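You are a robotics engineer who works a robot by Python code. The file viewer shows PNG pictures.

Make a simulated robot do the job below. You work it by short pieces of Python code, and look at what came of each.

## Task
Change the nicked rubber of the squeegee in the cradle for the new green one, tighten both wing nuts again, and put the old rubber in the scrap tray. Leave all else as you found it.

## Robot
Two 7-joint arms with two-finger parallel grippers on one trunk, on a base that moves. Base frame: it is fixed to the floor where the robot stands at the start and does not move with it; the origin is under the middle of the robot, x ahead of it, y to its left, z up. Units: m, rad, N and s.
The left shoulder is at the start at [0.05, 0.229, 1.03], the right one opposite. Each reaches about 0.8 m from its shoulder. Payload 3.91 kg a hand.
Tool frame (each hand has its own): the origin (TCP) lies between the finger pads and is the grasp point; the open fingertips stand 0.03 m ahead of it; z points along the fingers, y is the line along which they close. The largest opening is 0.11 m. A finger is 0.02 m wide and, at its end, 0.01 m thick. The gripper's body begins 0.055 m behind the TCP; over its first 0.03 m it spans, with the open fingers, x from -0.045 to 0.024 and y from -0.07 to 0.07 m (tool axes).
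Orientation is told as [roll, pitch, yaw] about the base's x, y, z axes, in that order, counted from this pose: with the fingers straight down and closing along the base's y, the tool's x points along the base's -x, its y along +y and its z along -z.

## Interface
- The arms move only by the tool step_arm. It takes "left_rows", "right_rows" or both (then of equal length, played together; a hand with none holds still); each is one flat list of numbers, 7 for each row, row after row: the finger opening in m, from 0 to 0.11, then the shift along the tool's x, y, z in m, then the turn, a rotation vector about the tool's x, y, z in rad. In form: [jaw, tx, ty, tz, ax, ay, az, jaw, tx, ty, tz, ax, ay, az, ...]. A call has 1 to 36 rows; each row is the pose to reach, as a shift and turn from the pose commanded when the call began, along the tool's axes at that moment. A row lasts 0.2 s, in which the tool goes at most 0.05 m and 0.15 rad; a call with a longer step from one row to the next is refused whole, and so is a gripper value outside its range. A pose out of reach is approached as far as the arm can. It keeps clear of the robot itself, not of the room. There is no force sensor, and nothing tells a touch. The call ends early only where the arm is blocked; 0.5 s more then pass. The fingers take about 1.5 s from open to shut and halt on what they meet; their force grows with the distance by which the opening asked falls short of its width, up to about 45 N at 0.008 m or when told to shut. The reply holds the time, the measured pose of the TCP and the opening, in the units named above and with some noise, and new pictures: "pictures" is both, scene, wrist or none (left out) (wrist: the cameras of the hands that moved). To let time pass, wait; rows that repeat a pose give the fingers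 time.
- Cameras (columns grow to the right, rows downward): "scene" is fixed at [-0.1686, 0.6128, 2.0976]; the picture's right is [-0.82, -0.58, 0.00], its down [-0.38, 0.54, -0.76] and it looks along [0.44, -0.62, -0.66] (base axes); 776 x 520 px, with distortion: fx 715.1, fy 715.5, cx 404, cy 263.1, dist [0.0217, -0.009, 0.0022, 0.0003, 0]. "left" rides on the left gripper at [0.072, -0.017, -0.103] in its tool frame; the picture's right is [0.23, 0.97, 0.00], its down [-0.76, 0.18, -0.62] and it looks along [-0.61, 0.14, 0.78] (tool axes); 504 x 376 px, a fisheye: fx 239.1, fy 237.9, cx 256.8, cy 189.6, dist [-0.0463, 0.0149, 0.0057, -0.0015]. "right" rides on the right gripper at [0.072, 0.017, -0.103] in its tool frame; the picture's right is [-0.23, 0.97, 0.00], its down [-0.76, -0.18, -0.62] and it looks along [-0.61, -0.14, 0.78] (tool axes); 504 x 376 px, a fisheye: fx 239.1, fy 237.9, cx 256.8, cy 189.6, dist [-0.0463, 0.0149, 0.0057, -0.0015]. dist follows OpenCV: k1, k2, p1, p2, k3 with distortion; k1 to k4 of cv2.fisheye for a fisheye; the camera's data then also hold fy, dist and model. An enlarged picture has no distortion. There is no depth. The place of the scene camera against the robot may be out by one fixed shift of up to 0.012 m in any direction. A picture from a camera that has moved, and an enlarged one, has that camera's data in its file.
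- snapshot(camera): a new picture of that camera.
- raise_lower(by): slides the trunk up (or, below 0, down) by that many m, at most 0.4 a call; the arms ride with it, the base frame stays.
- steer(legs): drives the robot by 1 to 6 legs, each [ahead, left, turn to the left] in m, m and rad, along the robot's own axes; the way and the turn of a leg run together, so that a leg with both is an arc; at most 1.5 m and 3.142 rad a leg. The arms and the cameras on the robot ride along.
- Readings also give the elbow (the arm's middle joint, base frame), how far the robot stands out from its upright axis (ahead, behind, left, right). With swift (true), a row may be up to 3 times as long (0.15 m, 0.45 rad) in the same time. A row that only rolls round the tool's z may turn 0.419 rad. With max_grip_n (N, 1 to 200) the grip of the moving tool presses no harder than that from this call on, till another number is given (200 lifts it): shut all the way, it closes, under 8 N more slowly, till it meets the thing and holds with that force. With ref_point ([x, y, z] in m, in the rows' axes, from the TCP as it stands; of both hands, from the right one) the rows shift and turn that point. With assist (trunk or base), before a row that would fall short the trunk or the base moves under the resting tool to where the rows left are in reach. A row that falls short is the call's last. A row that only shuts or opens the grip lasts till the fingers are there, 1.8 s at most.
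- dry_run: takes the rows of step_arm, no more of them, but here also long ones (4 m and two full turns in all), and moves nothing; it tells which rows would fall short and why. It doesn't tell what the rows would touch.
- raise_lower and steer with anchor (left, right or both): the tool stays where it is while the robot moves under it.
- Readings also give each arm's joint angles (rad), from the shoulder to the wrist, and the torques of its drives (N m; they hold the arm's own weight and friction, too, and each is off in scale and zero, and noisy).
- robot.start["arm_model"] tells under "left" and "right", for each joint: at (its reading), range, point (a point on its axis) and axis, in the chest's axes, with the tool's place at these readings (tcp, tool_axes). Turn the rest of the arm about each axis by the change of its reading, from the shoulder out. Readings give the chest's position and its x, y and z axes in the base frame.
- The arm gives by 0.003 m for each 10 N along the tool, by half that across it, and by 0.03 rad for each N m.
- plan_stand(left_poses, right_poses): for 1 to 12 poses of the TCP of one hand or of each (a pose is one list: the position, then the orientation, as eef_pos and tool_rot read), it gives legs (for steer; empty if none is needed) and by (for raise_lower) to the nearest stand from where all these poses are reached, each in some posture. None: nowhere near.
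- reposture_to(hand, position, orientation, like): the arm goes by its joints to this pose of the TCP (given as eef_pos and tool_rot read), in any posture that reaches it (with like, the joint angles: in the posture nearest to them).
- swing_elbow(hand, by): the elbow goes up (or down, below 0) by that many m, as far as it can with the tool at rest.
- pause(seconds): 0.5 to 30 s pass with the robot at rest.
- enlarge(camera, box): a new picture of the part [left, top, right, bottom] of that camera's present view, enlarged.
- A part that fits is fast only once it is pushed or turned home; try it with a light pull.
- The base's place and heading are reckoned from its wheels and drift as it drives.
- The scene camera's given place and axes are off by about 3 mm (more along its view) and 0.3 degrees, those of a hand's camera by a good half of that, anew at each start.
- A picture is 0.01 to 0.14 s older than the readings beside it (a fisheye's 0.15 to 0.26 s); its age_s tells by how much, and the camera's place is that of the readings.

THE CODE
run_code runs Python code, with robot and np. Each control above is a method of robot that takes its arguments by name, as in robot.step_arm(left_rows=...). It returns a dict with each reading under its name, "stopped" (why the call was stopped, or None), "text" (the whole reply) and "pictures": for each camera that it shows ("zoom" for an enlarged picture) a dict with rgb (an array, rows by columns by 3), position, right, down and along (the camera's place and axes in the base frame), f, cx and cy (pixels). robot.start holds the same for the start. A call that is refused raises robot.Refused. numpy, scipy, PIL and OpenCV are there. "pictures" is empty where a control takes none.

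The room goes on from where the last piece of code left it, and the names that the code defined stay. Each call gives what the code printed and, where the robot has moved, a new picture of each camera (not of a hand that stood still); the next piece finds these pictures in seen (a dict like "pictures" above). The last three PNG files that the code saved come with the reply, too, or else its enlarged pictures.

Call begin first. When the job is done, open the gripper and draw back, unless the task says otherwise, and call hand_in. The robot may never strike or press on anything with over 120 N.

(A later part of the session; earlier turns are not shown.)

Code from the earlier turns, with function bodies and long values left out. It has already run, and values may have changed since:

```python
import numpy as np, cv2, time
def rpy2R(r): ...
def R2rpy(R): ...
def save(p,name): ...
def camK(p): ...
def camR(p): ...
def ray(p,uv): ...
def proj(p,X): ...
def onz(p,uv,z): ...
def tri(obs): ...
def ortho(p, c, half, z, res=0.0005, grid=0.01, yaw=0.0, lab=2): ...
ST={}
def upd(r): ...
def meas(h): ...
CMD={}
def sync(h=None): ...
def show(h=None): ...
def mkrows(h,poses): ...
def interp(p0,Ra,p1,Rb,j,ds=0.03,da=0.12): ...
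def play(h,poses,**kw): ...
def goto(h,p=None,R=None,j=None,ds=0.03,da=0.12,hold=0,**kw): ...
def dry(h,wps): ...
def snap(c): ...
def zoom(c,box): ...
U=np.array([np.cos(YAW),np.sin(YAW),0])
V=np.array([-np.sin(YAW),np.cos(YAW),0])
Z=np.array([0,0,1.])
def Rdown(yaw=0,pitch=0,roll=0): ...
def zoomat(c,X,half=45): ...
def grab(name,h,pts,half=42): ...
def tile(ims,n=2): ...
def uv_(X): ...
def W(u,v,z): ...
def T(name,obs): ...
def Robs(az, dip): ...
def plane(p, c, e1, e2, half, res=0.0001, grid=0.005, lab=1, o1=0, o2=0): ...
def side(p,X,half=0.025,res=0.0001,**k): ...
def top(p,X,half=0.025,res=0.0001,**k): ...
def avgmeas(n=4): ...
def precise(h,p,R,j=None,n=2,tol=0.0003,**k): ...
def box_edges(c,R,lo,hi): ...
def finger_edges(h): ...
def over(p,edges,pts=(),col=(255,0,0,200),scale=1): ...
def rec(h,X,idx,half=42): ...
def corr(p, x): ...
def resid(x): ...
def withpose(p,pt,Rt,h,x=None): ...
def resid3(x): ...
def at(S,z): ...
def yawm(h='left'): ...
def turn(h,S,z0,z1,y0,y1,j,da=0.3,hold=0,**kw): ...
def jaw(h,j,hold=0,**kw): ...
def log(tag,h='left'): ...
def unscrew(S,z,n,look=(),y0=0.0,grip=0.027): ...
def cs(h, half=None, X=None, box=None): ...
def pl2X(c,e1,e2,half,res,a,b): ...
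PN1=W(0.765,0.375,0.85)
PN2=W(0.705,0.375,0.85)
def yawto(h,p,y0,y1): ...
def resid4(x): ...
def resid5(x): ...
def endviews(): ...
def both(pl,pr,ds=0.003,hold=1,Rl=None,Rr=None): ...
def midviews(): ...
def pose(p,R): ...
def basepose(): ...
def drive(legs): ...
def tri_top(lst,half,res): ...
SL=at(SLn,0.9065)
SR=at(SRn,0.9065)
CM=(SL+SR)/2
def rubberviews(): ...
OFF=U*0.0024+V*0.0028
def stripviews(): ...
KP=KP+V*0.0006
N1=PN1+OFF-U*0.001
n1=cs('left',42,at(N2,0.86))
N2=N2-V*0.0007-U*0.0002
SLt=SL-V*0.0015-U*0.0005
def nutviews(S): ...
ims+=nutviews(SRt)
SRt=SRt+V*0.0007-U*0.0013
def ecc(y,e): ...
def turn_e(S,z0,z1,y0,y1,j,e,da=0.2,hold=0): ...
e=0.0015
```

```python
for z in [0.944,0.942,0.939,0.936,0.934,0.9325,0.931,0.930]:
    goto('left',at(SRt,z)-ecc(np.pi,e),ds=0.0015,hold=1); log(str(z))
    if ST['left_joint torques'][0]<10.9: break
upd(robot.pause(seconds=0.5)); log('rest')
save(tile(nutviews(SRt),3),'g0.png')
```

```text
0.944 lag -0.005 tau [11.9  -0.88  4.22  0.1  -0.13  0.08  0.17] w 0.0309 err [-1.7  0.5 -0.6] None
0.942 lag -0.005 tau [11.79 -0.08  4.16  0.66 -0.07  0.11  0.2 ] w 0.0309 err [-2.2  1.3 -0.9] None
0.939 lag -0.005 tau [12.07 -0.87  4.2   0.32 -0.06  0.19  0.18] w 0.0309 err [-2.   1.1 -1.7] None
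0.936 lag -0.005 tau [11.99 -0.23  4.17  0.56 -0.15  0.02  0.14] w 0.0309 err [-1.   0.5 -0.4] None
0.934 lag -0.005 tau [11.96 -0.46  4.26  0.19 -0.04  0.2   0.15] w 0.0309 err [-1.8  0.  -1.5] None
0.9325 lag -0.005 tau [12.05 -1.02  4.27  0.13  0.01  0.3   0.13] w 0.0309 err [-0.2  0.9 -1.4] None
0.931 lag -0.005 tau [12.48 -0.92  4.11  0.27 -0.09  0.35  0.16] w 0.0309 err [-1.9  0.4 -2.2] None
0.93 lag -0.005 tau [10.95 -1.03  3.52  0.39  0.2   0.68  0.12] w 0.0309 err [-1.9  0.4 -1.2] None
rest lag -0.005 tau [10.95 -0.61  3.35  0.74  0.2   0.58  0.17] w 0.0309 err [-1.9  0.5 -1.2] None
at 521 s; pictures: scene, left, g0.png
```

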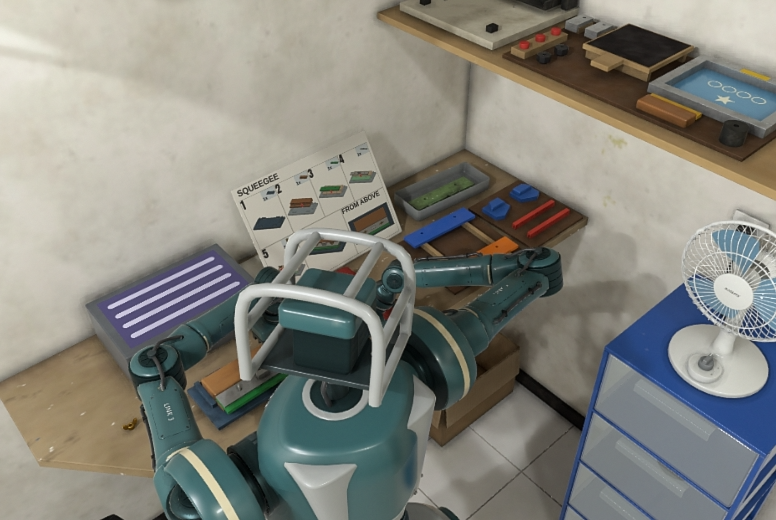

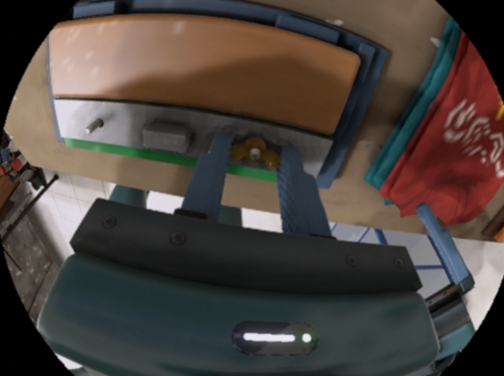

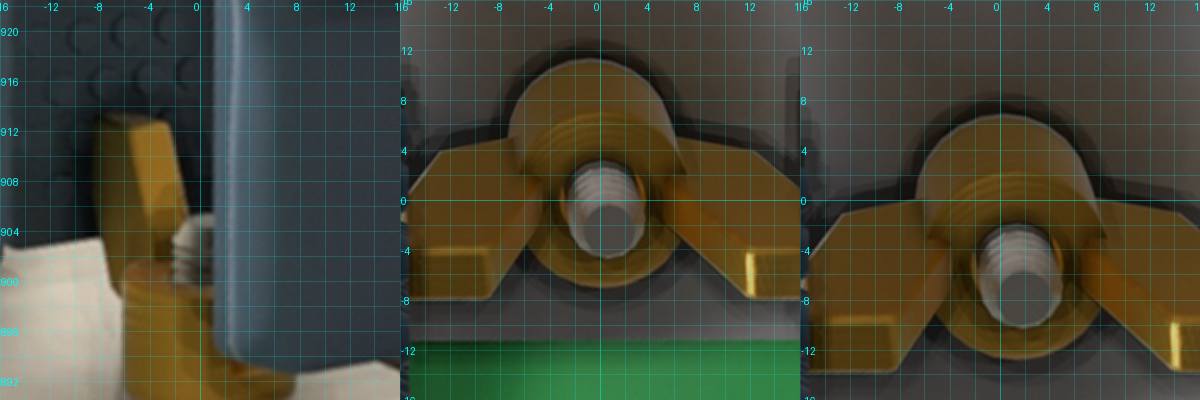

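```python
def sideN(S): return side(cs('right',42,S),at(S,0.901),half=0.016,res=0.00008,grid=0.002,lab=2)
def back_look(S,z,y0,y1,look=True):
    im=None
    if look and y0<1.1<y1:
        turn('left',S,z,z,y0,1.1,0.044,da=0.4); upd(robot.pause(seconds=0.5)); im=sideN(S); y0=1.1
    turn('left',S,z,z,y0,y1,0.044,da=0.4,hold=1); return im
turn_e(SRt,0.930,0.9295,np.pi,0,0.026,e,da=0.16); log('first')
jaw('left',0.044); ims=[back_look(SRt,0.9295,0,np.pi)]
zR=0.9295
def screw(S,z,n,push=0.0,grip=0.026):
    ims=[]
    for i in range(n):
        jaw('left',grip); w0=ST['left_gripper_width']
        if not 0.029<w0<0.033: print('odd width',w0); break
        if push: goto('left',at(S,z-push))
        r=turn('left',S,z-push,z-push-0.0005,np.pi,0,grip,da=0.22); z-=0.0005
        print(i,round(z,4),w0,end=' '); log('')
        if r['stopped'] or not 0.029<ST['left_gripper_width']<0.033: break
        jaw('left',0.044); ims.append(back_look(S,z,0,np.pi))
    return z,ims
zR,im2=screw(SRt,zR,2,push=0.001); ims+=im2
save(tile(ims,3),'g0.png')
```

```text
first lag -0.007 tau [10.77 -2.09  3.32  0.97  0.6   0.4   0.09] w 0.0309 err [0.7 0.9 1.5] None
0 0.929 0.031  lag -0.007 tau [10.83 -0.23  3.29  1.1   0.42  0.59  0.11] w 0.031 err [-1.1  1.   0.4] None
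1 0.9285 0.0313  lag -0.0 tau [11.37 -0.57  3.39  0.49  0.08  0.09  0.12] w 0.0313 err [-1.   0.2 -0.5] None
at 547 s; pictures: scene, left, g0.png
```

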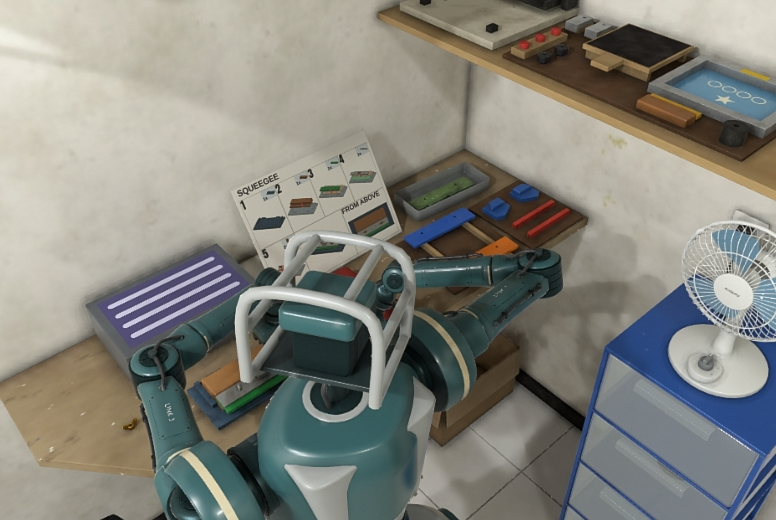

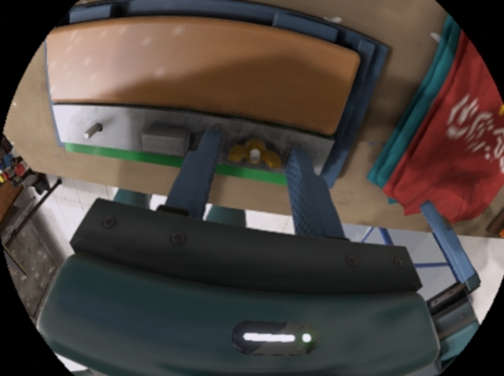

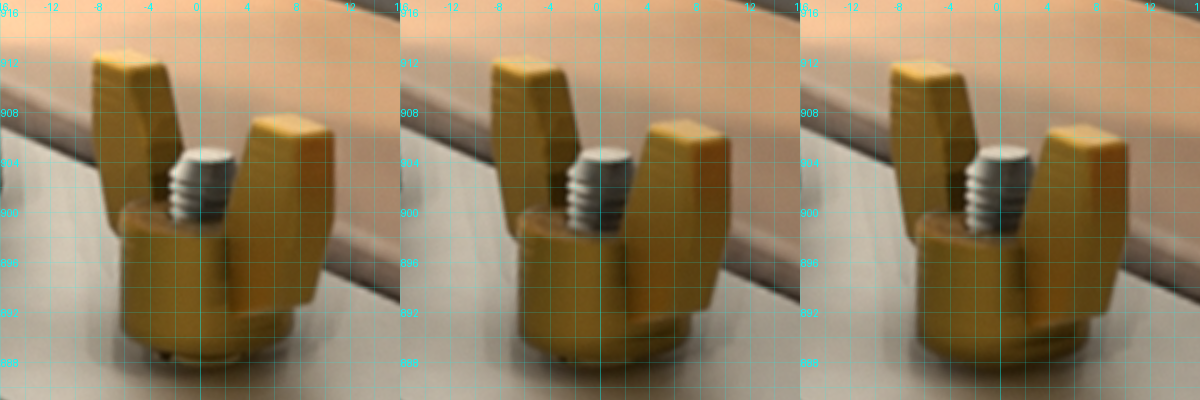

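```python
zR,ims=screw(SRt,zR,3,push=0.0005)
save(tile(ims,3),'g0.png')
turn('left',SRt,zR,0.975,np.pi,np.pi-0.01,0.044) if False else goto('left',at(SRt,0.975),ds=0.012)
turn('left',SRt,0.975,0.975,np.pi,0,0.044,da=0.4)
goto('left',at(N1,0.975),ds=0.035); goto('left',at(N1,0.92),ds=0.02); goto('left',at(N1,0.8885),ds=0.006,hold=1); upd(robot.pause(seconds=0.5)); log('down')
n1=cs('left',42,at(N1,0.86))
save(tile([top(n1,at(N1,0.8585),half=0.02,res=0.00008,grid=0.002,lab=2),top(n1,at(N1,0.869),half=0.02,res=0.00008,grid=0.002,lab=2)]),'g1.png')
```

```text
0 0.928 0.0309  lag -0.007 tau [10.96 -1.1   3.54  0.2   0.14  0.27  0.11] w 0.0309 err [-0.4  0.4 -0.6] None
1 0.9275 0.0311  lag -0.002 tau [10.99 -0.51  3.73  0.29 -0.09  0.17  0.09] w 0.0311 err [-1.4  0.4  0.1] None
2 0.927 0.0307  lag -0.003 tau [10.56 -0.7   2.95  0.47  0.08  0.03  0.11] w 0.0307 err [-0.8  1.5  0.5] None
down lag -0.004 tau [12.88  0.8   4.68  0.58 -0.08  0.13  0.17] w 0.044 err [-2.7  1.5 -1.2] None
at 583 s; pictures: scene, left, g0.png, g1.png
```

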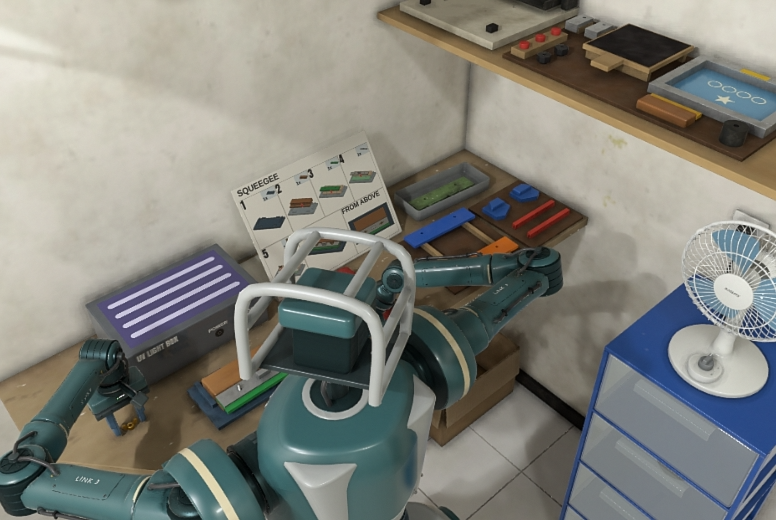

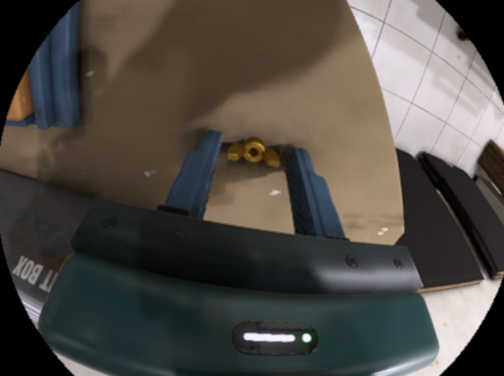

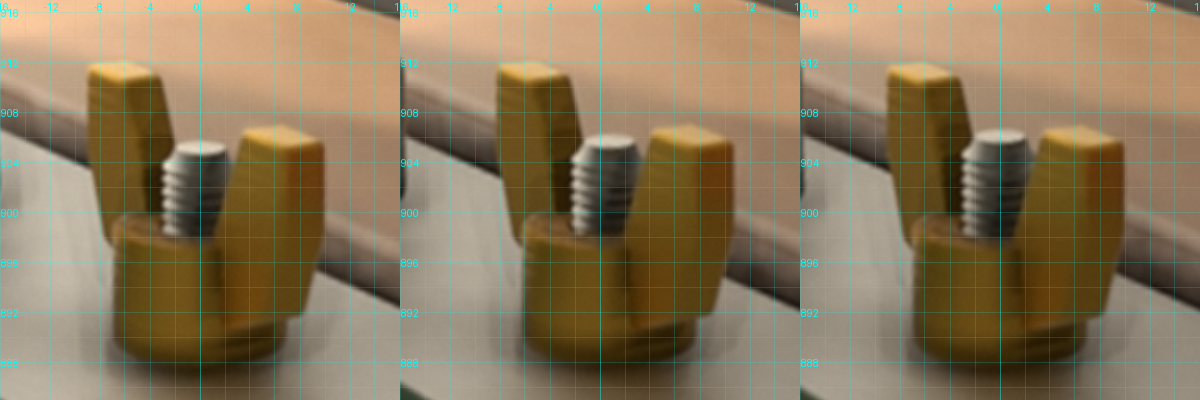

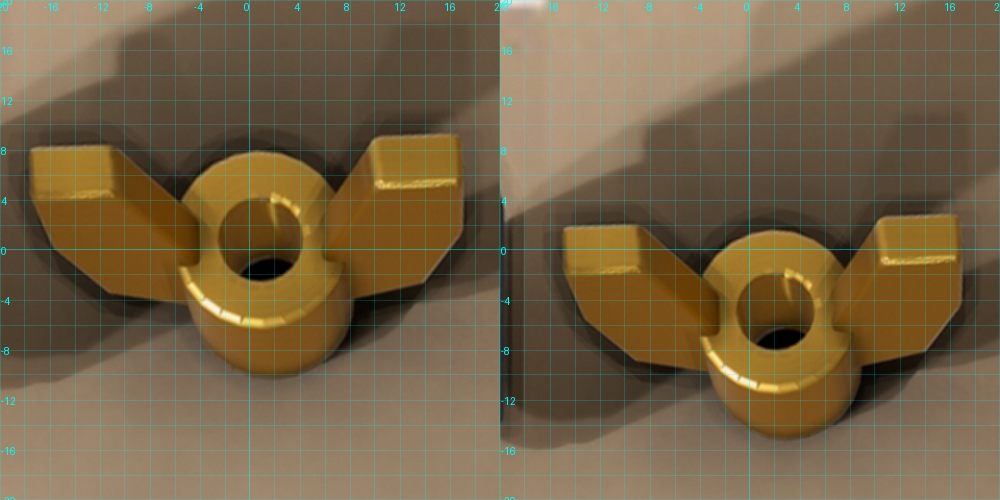

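```python
a=cs('right',42,SRt); b=cs('right',42,SLt)
save(tile([side(a,at(SRt,0.895),half=0.03,res=0.00008,grid=0.002,lab=2),side(b,at(SLt,0.895),half=0.03,res=0.00008,grid=0.002,lab=2)]),'g0.png')
X=W(0.69,-0.007,0.88)
save(plane(cs('right',60,X),X,U,Z,(0.07,0.04),res=0.00012,grid=0.005,lab=2,o1=X@U,o2=X[2]),'g1.png')
show()
```

```text
left pos [0.8302 0.1921 0.8873] rpy [-0.002  0.003 -0.237] w 0.044 err mm [-2.7  1.5 -1.2] rot [-0.001  0.003 -0.004]
   q [ 1.421  0.653 -1.613  1.461 -1.672  1.426 -2.325] tau [12.88  0.8   4.68  0.58 -0.08  0.13  0.17] elb [0.6676 0.4384 1.1217]
right pos [ 0.5721 -0.2169  0.9397] rpy [-0.003 -0.699  0.859] w 0.1094 err mm [-0.7  0.1 -0.3] rot [-0.001 -0.002  0.008]
   q [ 0.929  1.559 -1.213  2.234  1.766 -0.73  -0.602] tau [ 5.56  4.86  5.91  1.    0.16  0.56 -0.03] elb [ 0.2211 -0.4202  1.1549]
   t 583.2 stopped None base [0.2784, 0.1199, -0.234] chest [0.2781, 0.1214, 1.1621]
at 583 s; pictures: g0.png, g1.png
```

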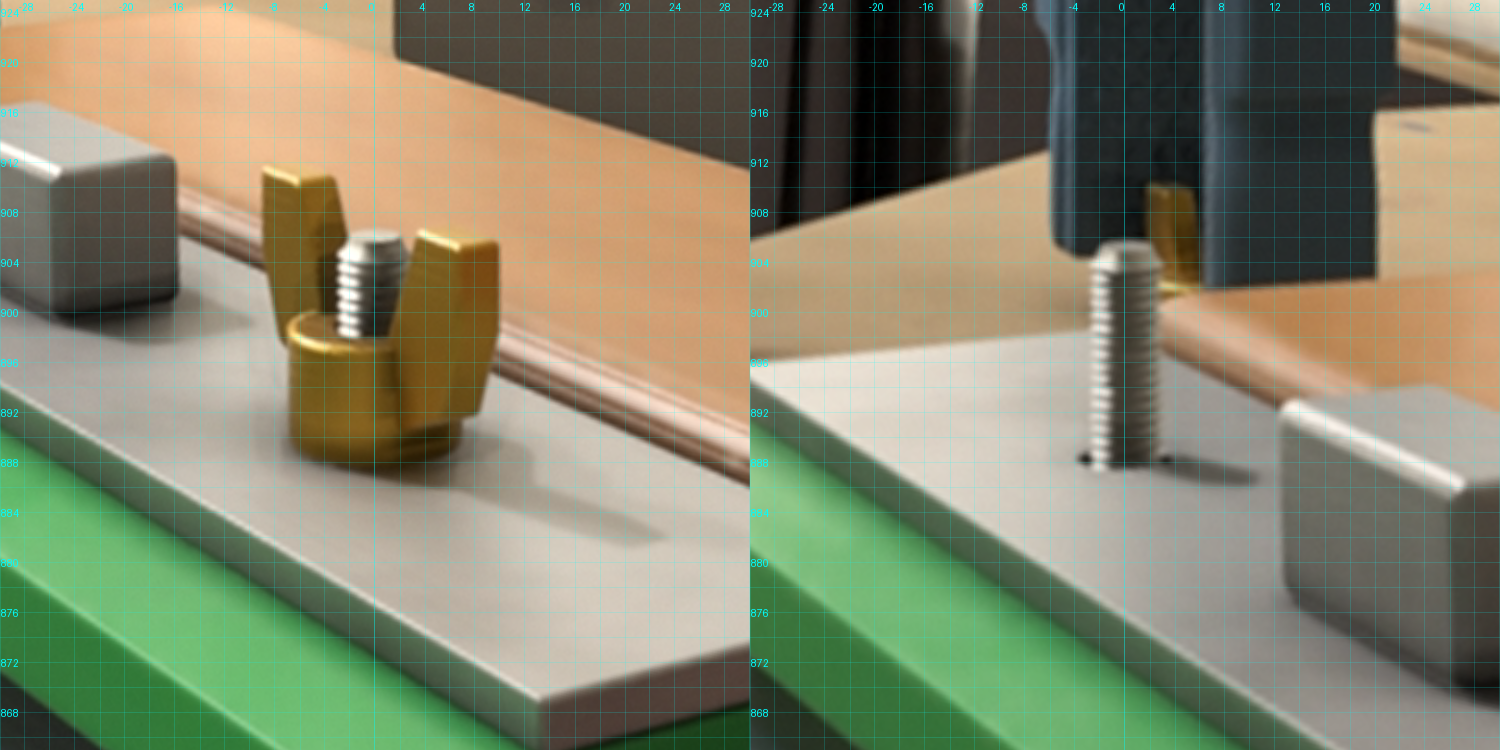

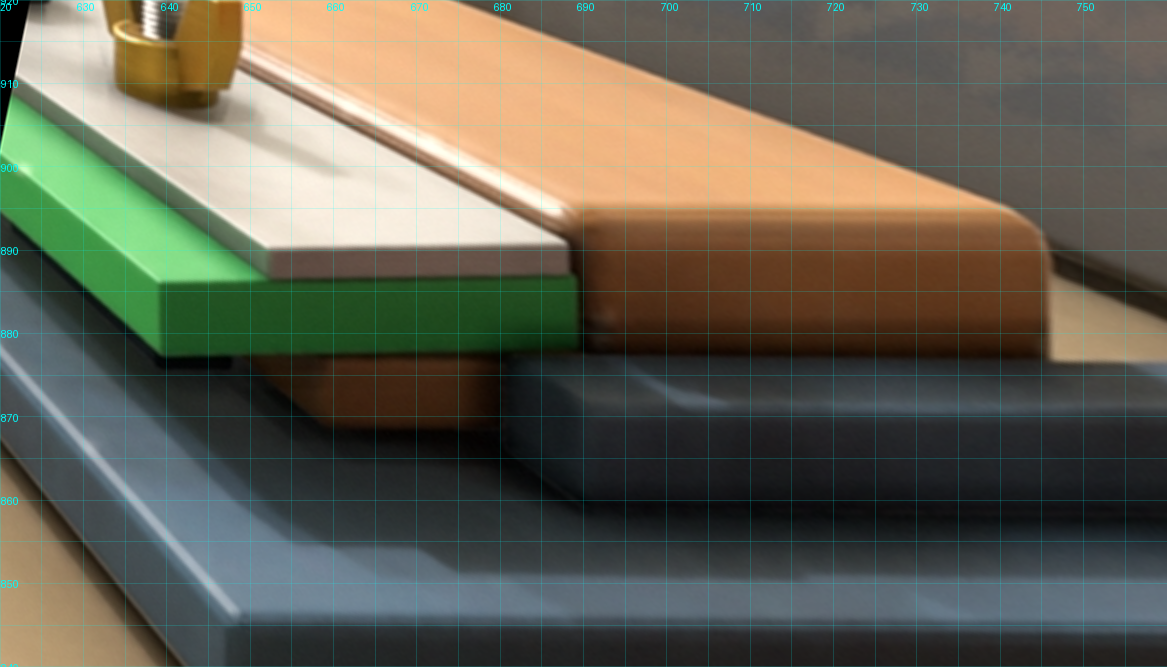

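```python
N1=N1-V*0.00085+U*0.0009
goto('left',at(N1,0.8885),Rdown(0.03),hold=1)
jaw('left',0.026,hold=1); log('shut')
goto('left',at(N1,0.90),ds=0.004); goto('left',at(N1,0.97),ds=0.02)
SLt=SLt-U*0.0010+V*0.0003
goto('left',at(SLt,0.97),Rdown(0),ds=0.035); goto('left',at(SLt,0.949),ds=0.008,hold=1); upd(robot.pause(seconds=0.5)); log('above')
ims=nutviews(SLt)
turn('left',SLt,0.949,0.949,0,1.6,0.026,da=0.2,hold=1); upd(robot.pause(seconds=0.5)); ims+=nutviews(SLt)
turn('left',SLt,0.949,0.949,1.6,np.pi,0.026,da=0.2,hold=1); upd(robot.pause(seconds=0.5)); ims+=nutviews(SLt)
save(tile(ims,3),'g0.png')
```

```text
shut lag -0.005 tau [12.97  0.41  4.46  0.58 -0.02  0.12  0.14] w 0.0307 err [-0.4  1.4  0.2] None
above lag -0.003 tau [12.5  -0.43  4.84  0.43 -0.07  0.11  0.17] w 0.0307 err [-2.5 -0.1 -0.9] None
at 596 s; pictures: scene, left, g0.png
```

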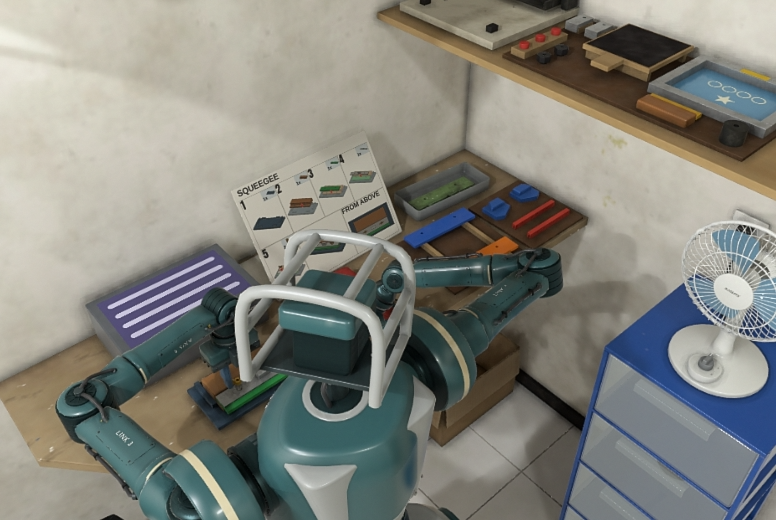

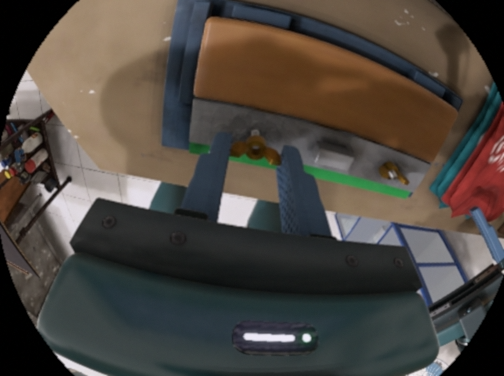

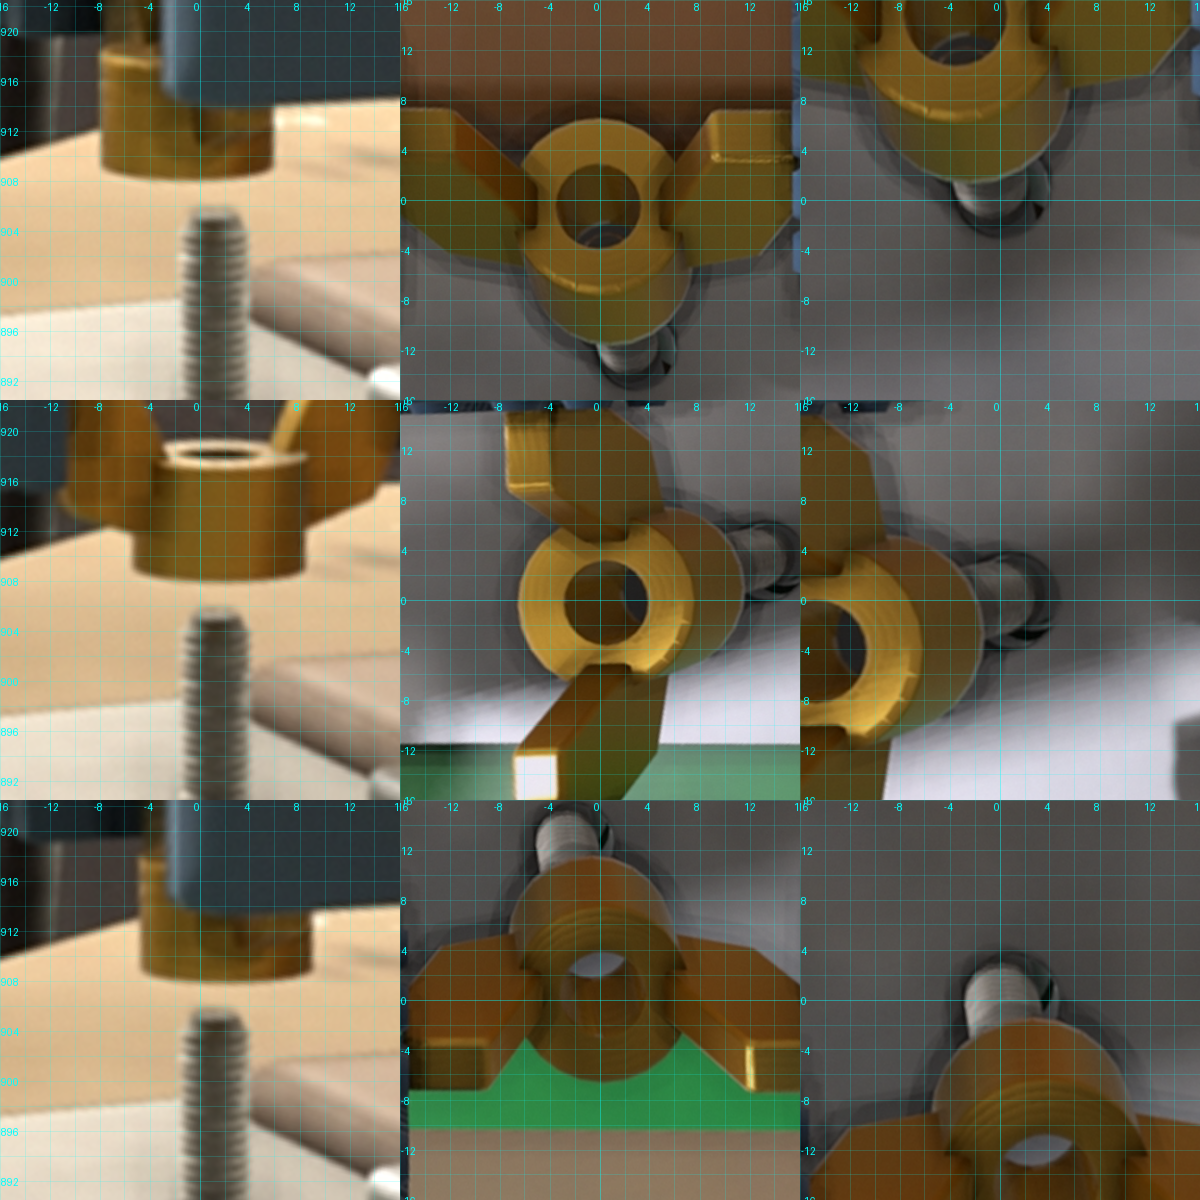

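```python
e=-0.0010
goto('left',at(SLt,0.951)-ecc(np.pi,e),hold=1); goto('left',at(SLt,0.947)-ecc(np.pi,e),ds=0.002,hold=1); upd(robot.pause(seconds=0.5)); log('above')
ims=nutviews(SLt)
save(tile(ims,3),'g0.png')
```

```text
above lag -0.01 tau [12.23 -0.27  4.95  0.54 -0.1   0.14  0.16] w 0.0307 err [-1.6  0.2 -1.1] None
at 597 s; pictures: scene, g0.png
```

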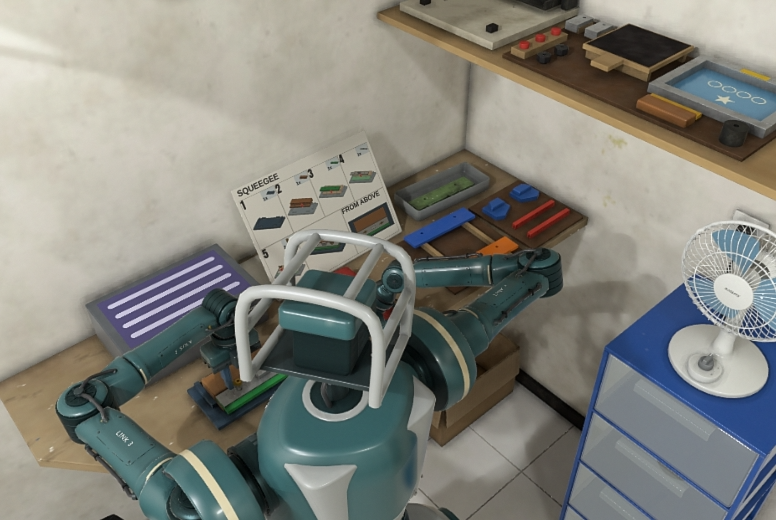

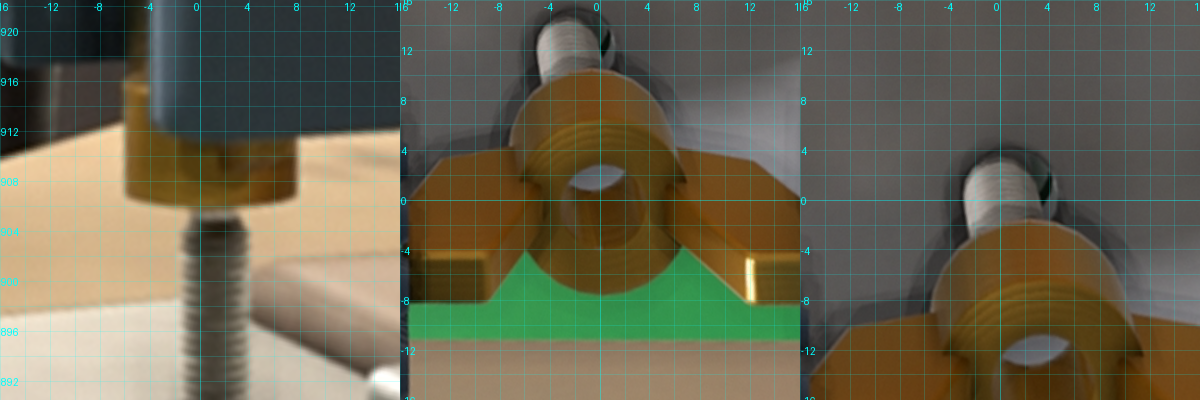

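```python
SLt=SLt+U*0.0002
for z in [0.945,0.943,0.940,0.937,0.935,0.9335,0.932,0.931,0.930]:
    goto('left',at(SLt,z)-ecc(np.pi,e),ds=0.0015,hold=1); log(str(z))
    if ST['left_joint torques'][0]<11.0: break
zL=z
if zL<0.934:
    turn_e(SLt,zL,zL-0.0005,np.pi,0,0.026,e,da=0.16); log('first'); zL-=0.0005
    jaw('left',0.044); ims=[back_look(SLt,zL,0,np.pi)]
    zL,im2=screw(SLt,zL,2,push=0.001); ims+=im2
    zL,im2=screw(SLt,zL,3,push=0.0); ims+=im2
    save(tile(ims,3),'g0.png')
```

```text
0.945 lag -0.01 tau [12.66  0.14  5.08  0.48 -0.06  0.17  0.15] w 0.0307 err [-0.8  1.  -1.6] None
0.943 lag -0.007 tau [11.97 -0.64  4.74  0.33 -0.14  0.08  0.15] w 0.0307 err [-1.   0.9 -0.3] None
0.94 lag -0.009 tau [12.   -0.5   4.92  0.25 -0.18  0.06  0.16] w 0.0307 err [-1.7  0.3 -2.8] None
0.937 lag -0.009 tau [11.93  0.17  4.78  0.49 -0.18  0.04  0.13] w 0.0307 err [-2.4  0.1 -2.5] None
0.935 lag -0.009 tau [11.96 -0.41  4.71  0.66 -0.17  0.08  0.17] w 0.0307 err [-2.8  1.1 -2. ] None
0.9335 lag -0.009 tau [11.99 -0.38  4.75  0.45 -0.18  0.05  0.16] w 0.0307 err [-0.8  0.8 -1.2] None
0.932 lag -0.006 tau [12.09 -0.94  4.73  0.65 -0.32  0.07  0.21] w 0.0307 err [-1.8  1.7 -0.9] None
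0.931 lag -0.009 tau [11.67 -0.93  4.38  0.21 -0.1   0.19  0.12] w 0.0307 err [-2.   1.9 -0.1] None
0.93 lag -0.009 tau [11.56 -0.69  4.3   0.35 -0.16  0.05  0.17] w 0.0307 err [-2.   1.8  0.9] None
first lag 0.0 tau [10.7  -2.18  3.7   1.05  0.17 -0.37  0.1 ] w 0.0307 err [-0.2  1.  -0.7] None
0 0.929 0.0307  lag -0.003 tau [11.04 -1.43  3.9   1.26  0.42 -0.15  0.13] w 0.0307 err [-0.2  0.8 -1.4] None
1 0.9285 0.0308  lag -0.001 tau [10.67 -0.85  3.69  0.39 -0.09  0.02  0.11] w 0.0308 err [-1.3  0.3  0.1] None
0 0.928 0.031  lag -0.0 tau [12.7  -0.36  4.76  0.78 -0.07 -0.04  0.12] w 0.031 err [-1.7  2.  -1.6] None
1 0.9275 0.0307  lag -0.004 tau [11.32 -1.45  3.96  0.99  0.61  0.48  0.13] w 0.0307 err [-1.3  1.8 -0.8] None
2 0.927 0.031  lag -0.004 tau [12.5  -1.    4.88  1.07  0.2  -0.04  0.13] w 0.031 err [-0.7  1.1 -0.8] None
at 655 s; pictures: scene, left, g0.png
```

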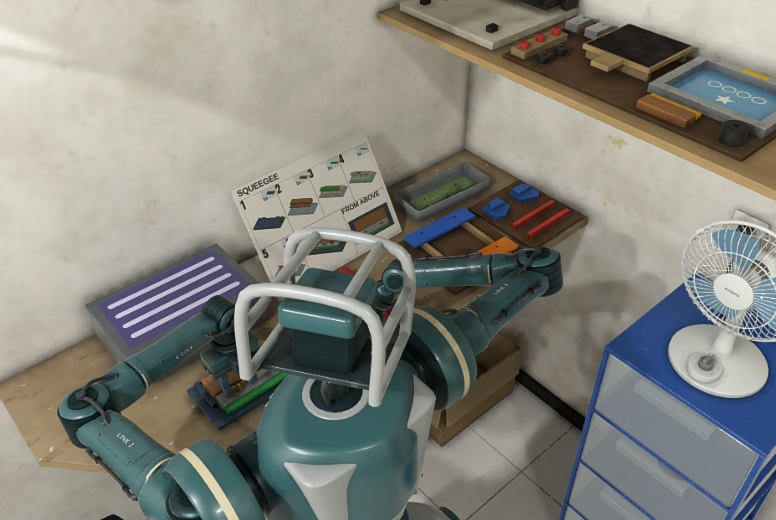

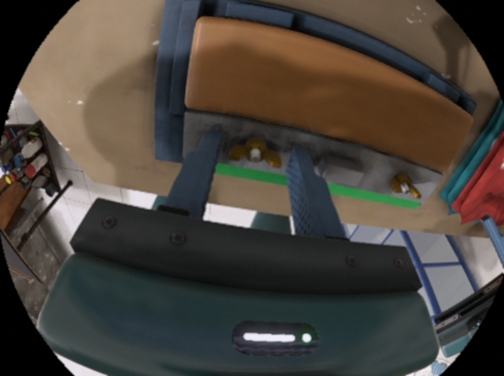

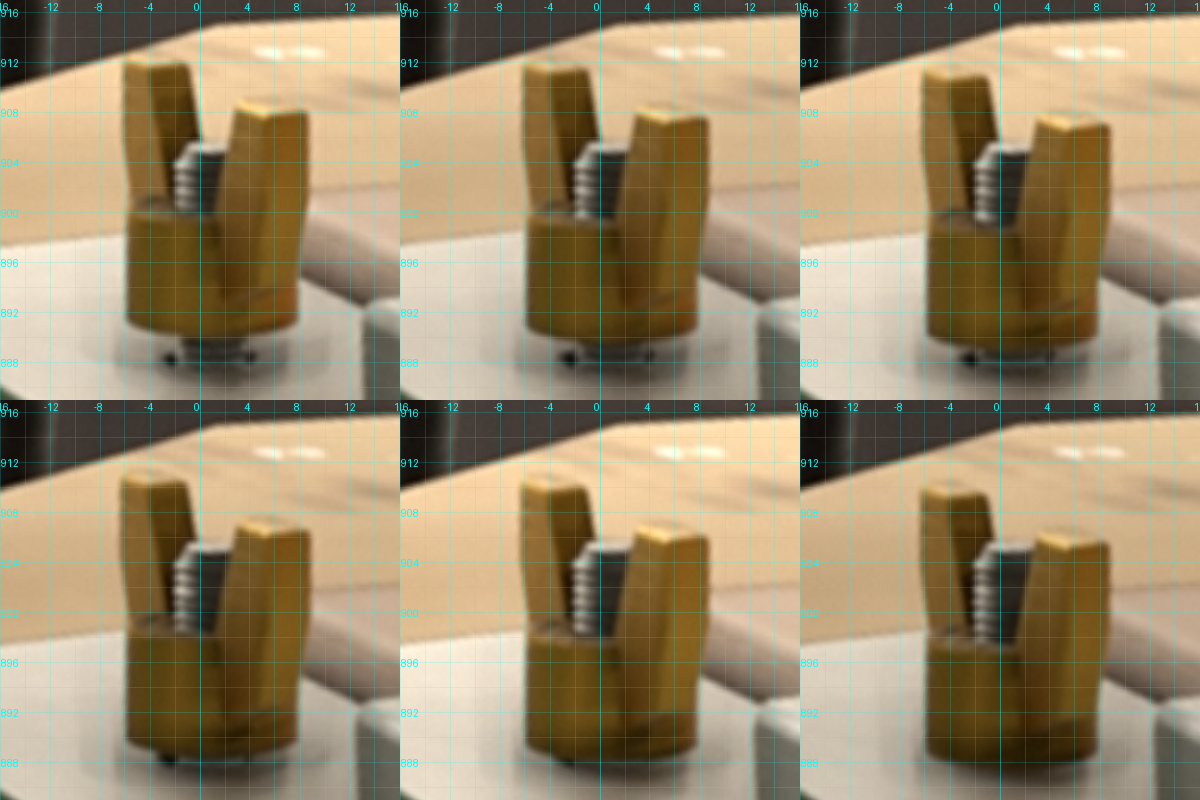

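```python
def tau7(n=1):
    return ST['left_joint torques'][6]
def creep(S,z,y0,y1,step=0.2,lim=-0.10,grip=0.022):
    y=y0; out=[]
    while y>y1+1e-6:
        yn=max(y1,y-step); zn=z-(y-yn)/(2*np.pi)*0.001
        r=turn('left',S,z,zn,y,yn,grip,da=0.1,hold=1); y,z=yn,zn
        out.append((round(y,2),tau7(),round(yawm(),3),ST['left_gripper_width']))
        if r['stopped'] or tau7()<lim or yawm()>0.03 or not 0.029<ST['left_gripper_width']<0.033: break
    print(' | '.join(f'{a} {b} {c}' for a,b,c,d in out),'w',out[-1][3])
    return y,z
ref=snap('right')
jaw('left',0.022); log('shut')
y,zL=creep(SLt,zL,np.pi,0)
if y==0:
    jaw('left',0.044); im=back_look(SLt,zL,0,np.pi); save(im,'g0.png')
    jaw('left',0.022); y,zL=creep(SLt,zL,np.pi,0,step=0.15)
print(y,zL); log('end')
```

```text
shut lag -0.003 tau [12.09 -0.91  4.83  0.3  -0.14  0.26  0.15] w 0.0307 err [-0.9  1.4 -1. ] None
2.94 0.1 -0.002 | 2.74 0.12 0.0 | 2.54 0.11 -0.006 | 2.34 0.11 0.0 | 2.14 0.11 -0.005 | 1.94 0.11 -0.004 | 1.74 0.1 -0.002 | 1.54 0.1 -0.001 | 1.34 0.11 -0.001 | 1.14 0.11 -0.001 | 0.94 0.1 -0.003 | 0.74 0.11 -0.007 | 0.54 0.1 -0.001 | 0.34 0.11 -0.006 | 0.14 0.11 -0.002 | 0 0.1 -0.005 w 0.0306
2.99 0.1 -0.004 | 2.84 0.14 0.001 | 2.69 0.11 -0.003 | 2.54 0.1 0.003 | 2.39 0.1 -0.003 | 2.24 0.1 -0.002 | 2.09 0.1 -0.005 | 1.94 0.11 0.0 | 1.79 0.11 -0.006 | 1.64 0.11 0.0 | 1.49 0.09 -0.005 | 1.34 0.09 -0.003 | 1.19 0.06 0.003 | 1.04 0.14 -0.004 | 0.89 0.06 0.002 | 0.74 0.04 0.003 | 0.59 0.01 0.004 | 0.44 0.01 0.002 | 0.29 0.01 0.004 | 0.14 0.0 0.003 | 0 0.02 0.002 w 0.031
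0 0.9260000000000002
end lag 0.002 tau [12.01 -2.04  5.53  1.33  0.66  0.42  0.02] w 0.031 err [-1.1  0.4  0.6] None
at 690 s; pictures: scene, left, g0.png
```

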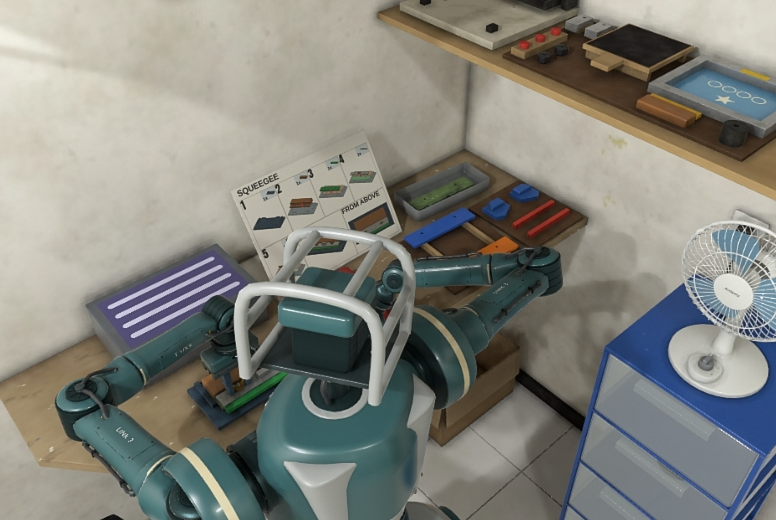

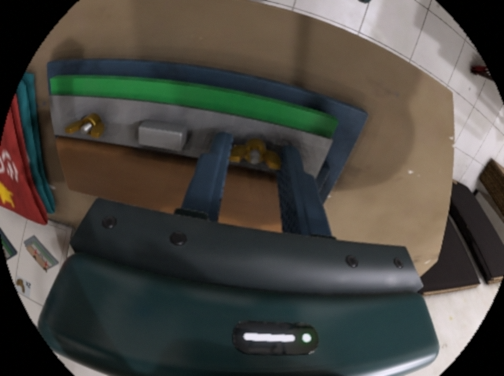

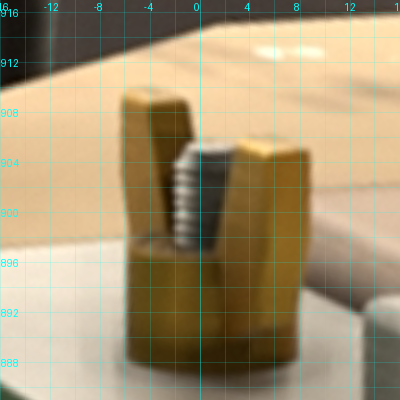

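```python
y,zL=creep(SLt,zL,0,-1.0,step=0.04,lim=-0.2)
print(y,zL); log('end'); upd(robot.pause(seconds=0.5)); log('rest')
save(tile([cs('left',50,SLt),cs('right',60,CM)]),'g0.png')
```

```text
-0.04 0.0 0.009 | -0.08 0.0 0.003 | -0.12 -0.01 0.003 | -0.16 -0.05 0.012 | -0.2 -0.03 0.005 | -0.24 -0.03 0.002 | -0.28 -0.04 0.002 | -0.32 -0.03 0.003 | -0.36 -0.04 0.003 | -0.4 -0.04 0.007 | -0.44 -0.03 0.007 | -0.48 -0.03 0.008 | -0.52 -0.05 0.008 | -0.56 -0.05 0.005 | -0.6 0.1 0.003 | -0.64 -0.06 0.001 | -0.68 -0.08 0.006 | -0.72 -0.06 0.006 | -0.76 -0.06 0.007 | -0.8 -0.07 0.009 | -0.84 -0.07 0.011 | -0.88 -0.1 0.007 | -0.92 -0.08 0.007 | -0.96 -0.08 0.008 | -1.0 -0.09 0.007 w 0.031
-1.0 0.9258408450569089
end lag 0.007 tau [12.97 -0.84  5.69  1.15  0.19  0.11 -0.09] w 0.031 err [ 0.4  1.9 -0.5] None
rest lag 0.005 tau [13.05 -0.66  5.75  0.77  0.1   0.15  0.02] w 0.031 err [ 0.2  2.  -0.5] None
at 703 s; pictures: scene, left, g0.png
```

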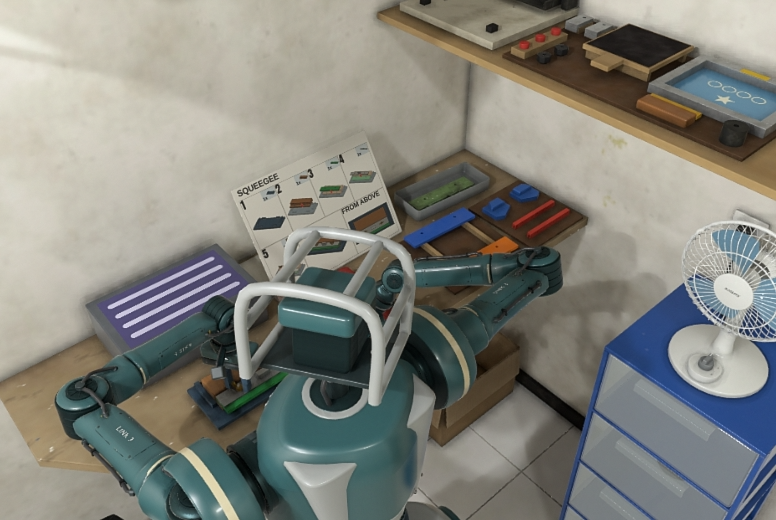

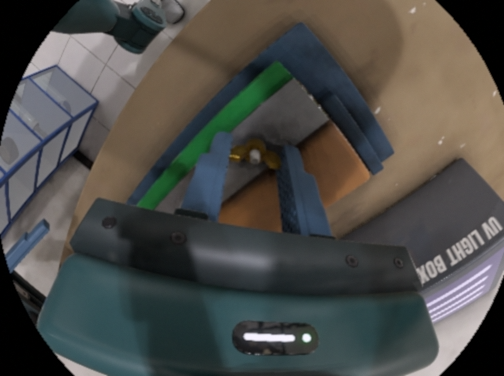

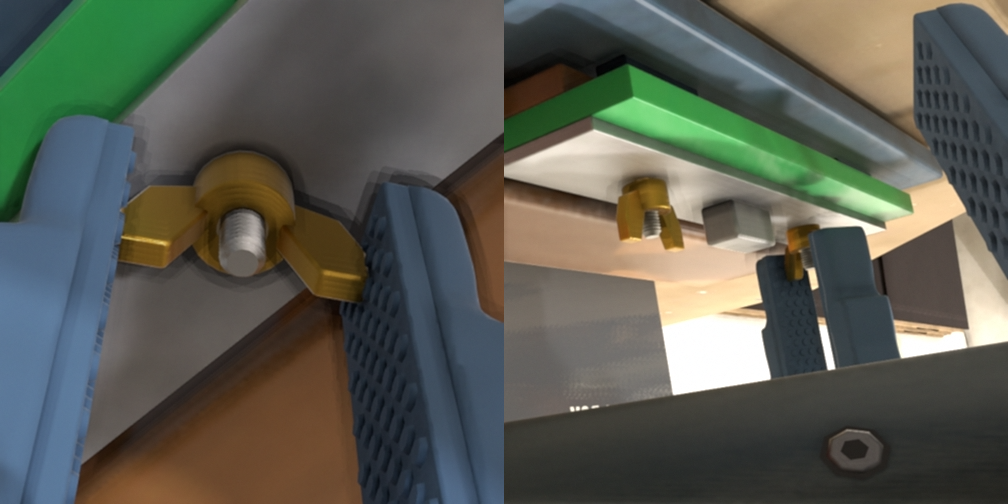

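```python
yL=-1.0
jaw('left',0.044); goto('left',at(SLt,0.955),ds=0.01)
goto('left',at(SRt,0.955),Rdown(0),ds=0.03); turn('left',SRt,0.955,0.955,0,np.pi,0.044,da=0.4)
zR=0.927
goto('left',at(SRt,zR),ds=0.008,hold=1); upd(robot.pause(seconds=0.5))
a=cs('left',42,SRt); save(top(a,at(SRt,0.9085),half=0.02,res=0.00008,grid=0.002,lab=2),'g1.png')
jaw('left',0.022); log('shut')
y,zR=creep(SRt,zR,np.pi,0,step=0.3)
if y==0:
    jaw('left',0.044); im=back_look(SRt,zR,0,np.pi); save(im,'g0.png')
    jaw('left',0.022); y,zR=creep(SRt,zR,np.pi,-1.0,step=0.15,lim=-0.15)
print(y,zR); log('end'); yR_=y
```

```text
shut lag 0.0 tau [12.14 -0.79  4.2   0.15 -0.14  0.15  0.15] w 0.0308 err [-1.2  1.4  1.5] None
2.84 0.09 0.0 | 2.54 0.11 -0.002 | 2.24 0.12 -0.001 | 1.94 0.1 0.002 | 1.64 0.13 0.002 | 1.34 0.09 -0.001 | 1.04 0.12 -0.005 | 0.74 0.1 -0.002 | 0.44 0.12 -0.001 | 0.14 0.11 0.001 | 0 0.08 0.002 w 0.0308
2.99 0.1 0.003 | 2.84 0.12 -0.002 | 2.69 0.11 0.001 | 2.54 0.13 -0.002 | 2.39 0.13 -0.001 | 2.24 0.1 -0.001 | 2.09 0.09 0.002 | 1.94 0.13 -0.001 | 1.79 0.12 0.007 | 1.64 0.09 0.001 | 1.49 0.11 0.004 | 1.34 0.11 -0.004 | 1.19 0.14 -0.001 | 1.04 0.1 0.001 | 0.89 0.09 -0.001 | 0.74 0.1 0.002 | 0.59 0.07 0.001 | 0.44 0.04 0.003 | 0.29 0.05 0.007 | 0.14 0.08 0.002 | -0.01 0.02 0.008 | -0.16 0.02 0.002 | -0.31 0.01 0.008 | -0.46 0.03 0.009 | -0.61 -0.04 0.01 | -0.76 -0.05 0.011 | -0.91 0.06 0.001 | -1.0 -0.07 0.009 w 0.0307
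-1.0 0.9258408450569073
end lag 0.009 tau [13.64 -1.16  5.11  0.43 -0.24 -0.09 -0.07] w 0.0307 err [-1.1  0.9  1.6] None
at 749 s; pictures: scene, left, g1.png, g0.png
```

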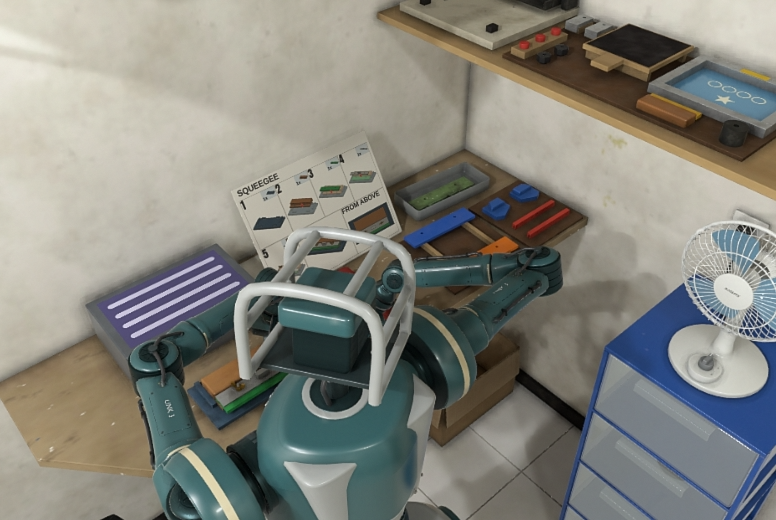

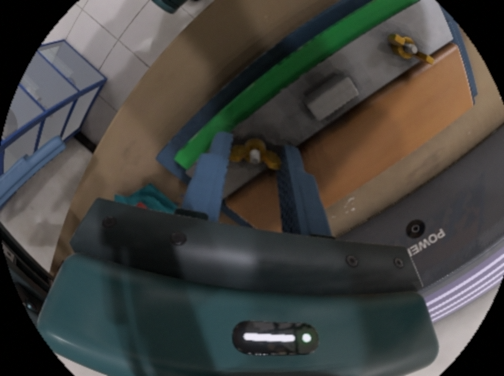

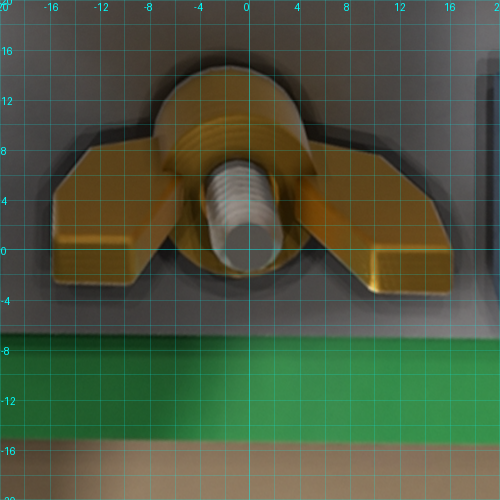

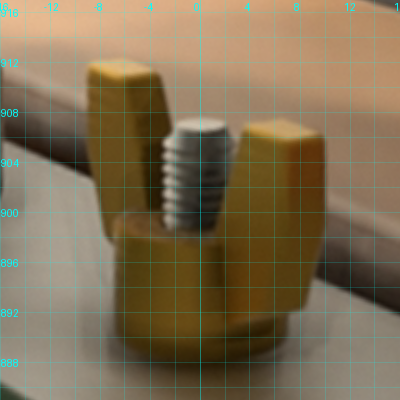

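```python
Xc=W(0.632,-0.036,0.866)
def cradle(): return top(cs('right',42,Xc),Xc,half=0.02,res=0.0001,grid=0.005,lab=1)
ims=[cradle()]
zR=0.9265
jaw('left',0.044); turn('left',SRt,zR,zR,-1.0,np.pi-1.0,0.044,da=0.4,hold=1); jaw('left',0.022); log('shut')
y,zR=creep(SRt,zR,np.pi-1.0,1.2,step=0.12,lim=-0.3); ims.append(cradle())
print(y); save(tile(ims),'g0.png')
```

```text
shut lag 0.005 tau [12.61 -0.59  4.51  0.05 -0.11  0.11  0.14] w 0.0308 err [-1.8  0.2  0. ] None
2.02 -0.07 0.002 | 1.9 -0.09 0.008 | 1.78 -0.08 0.006 | 1.66 -0.06 0.009 | 1.54 -0.09 0.011 | 1.42 -0.13 0.01 | 1.3 0.05 0.005 | 1.2 -0.13 0.012 w 0.0308
1.2
at 760 s; pictures: scene, left, g0.png
```

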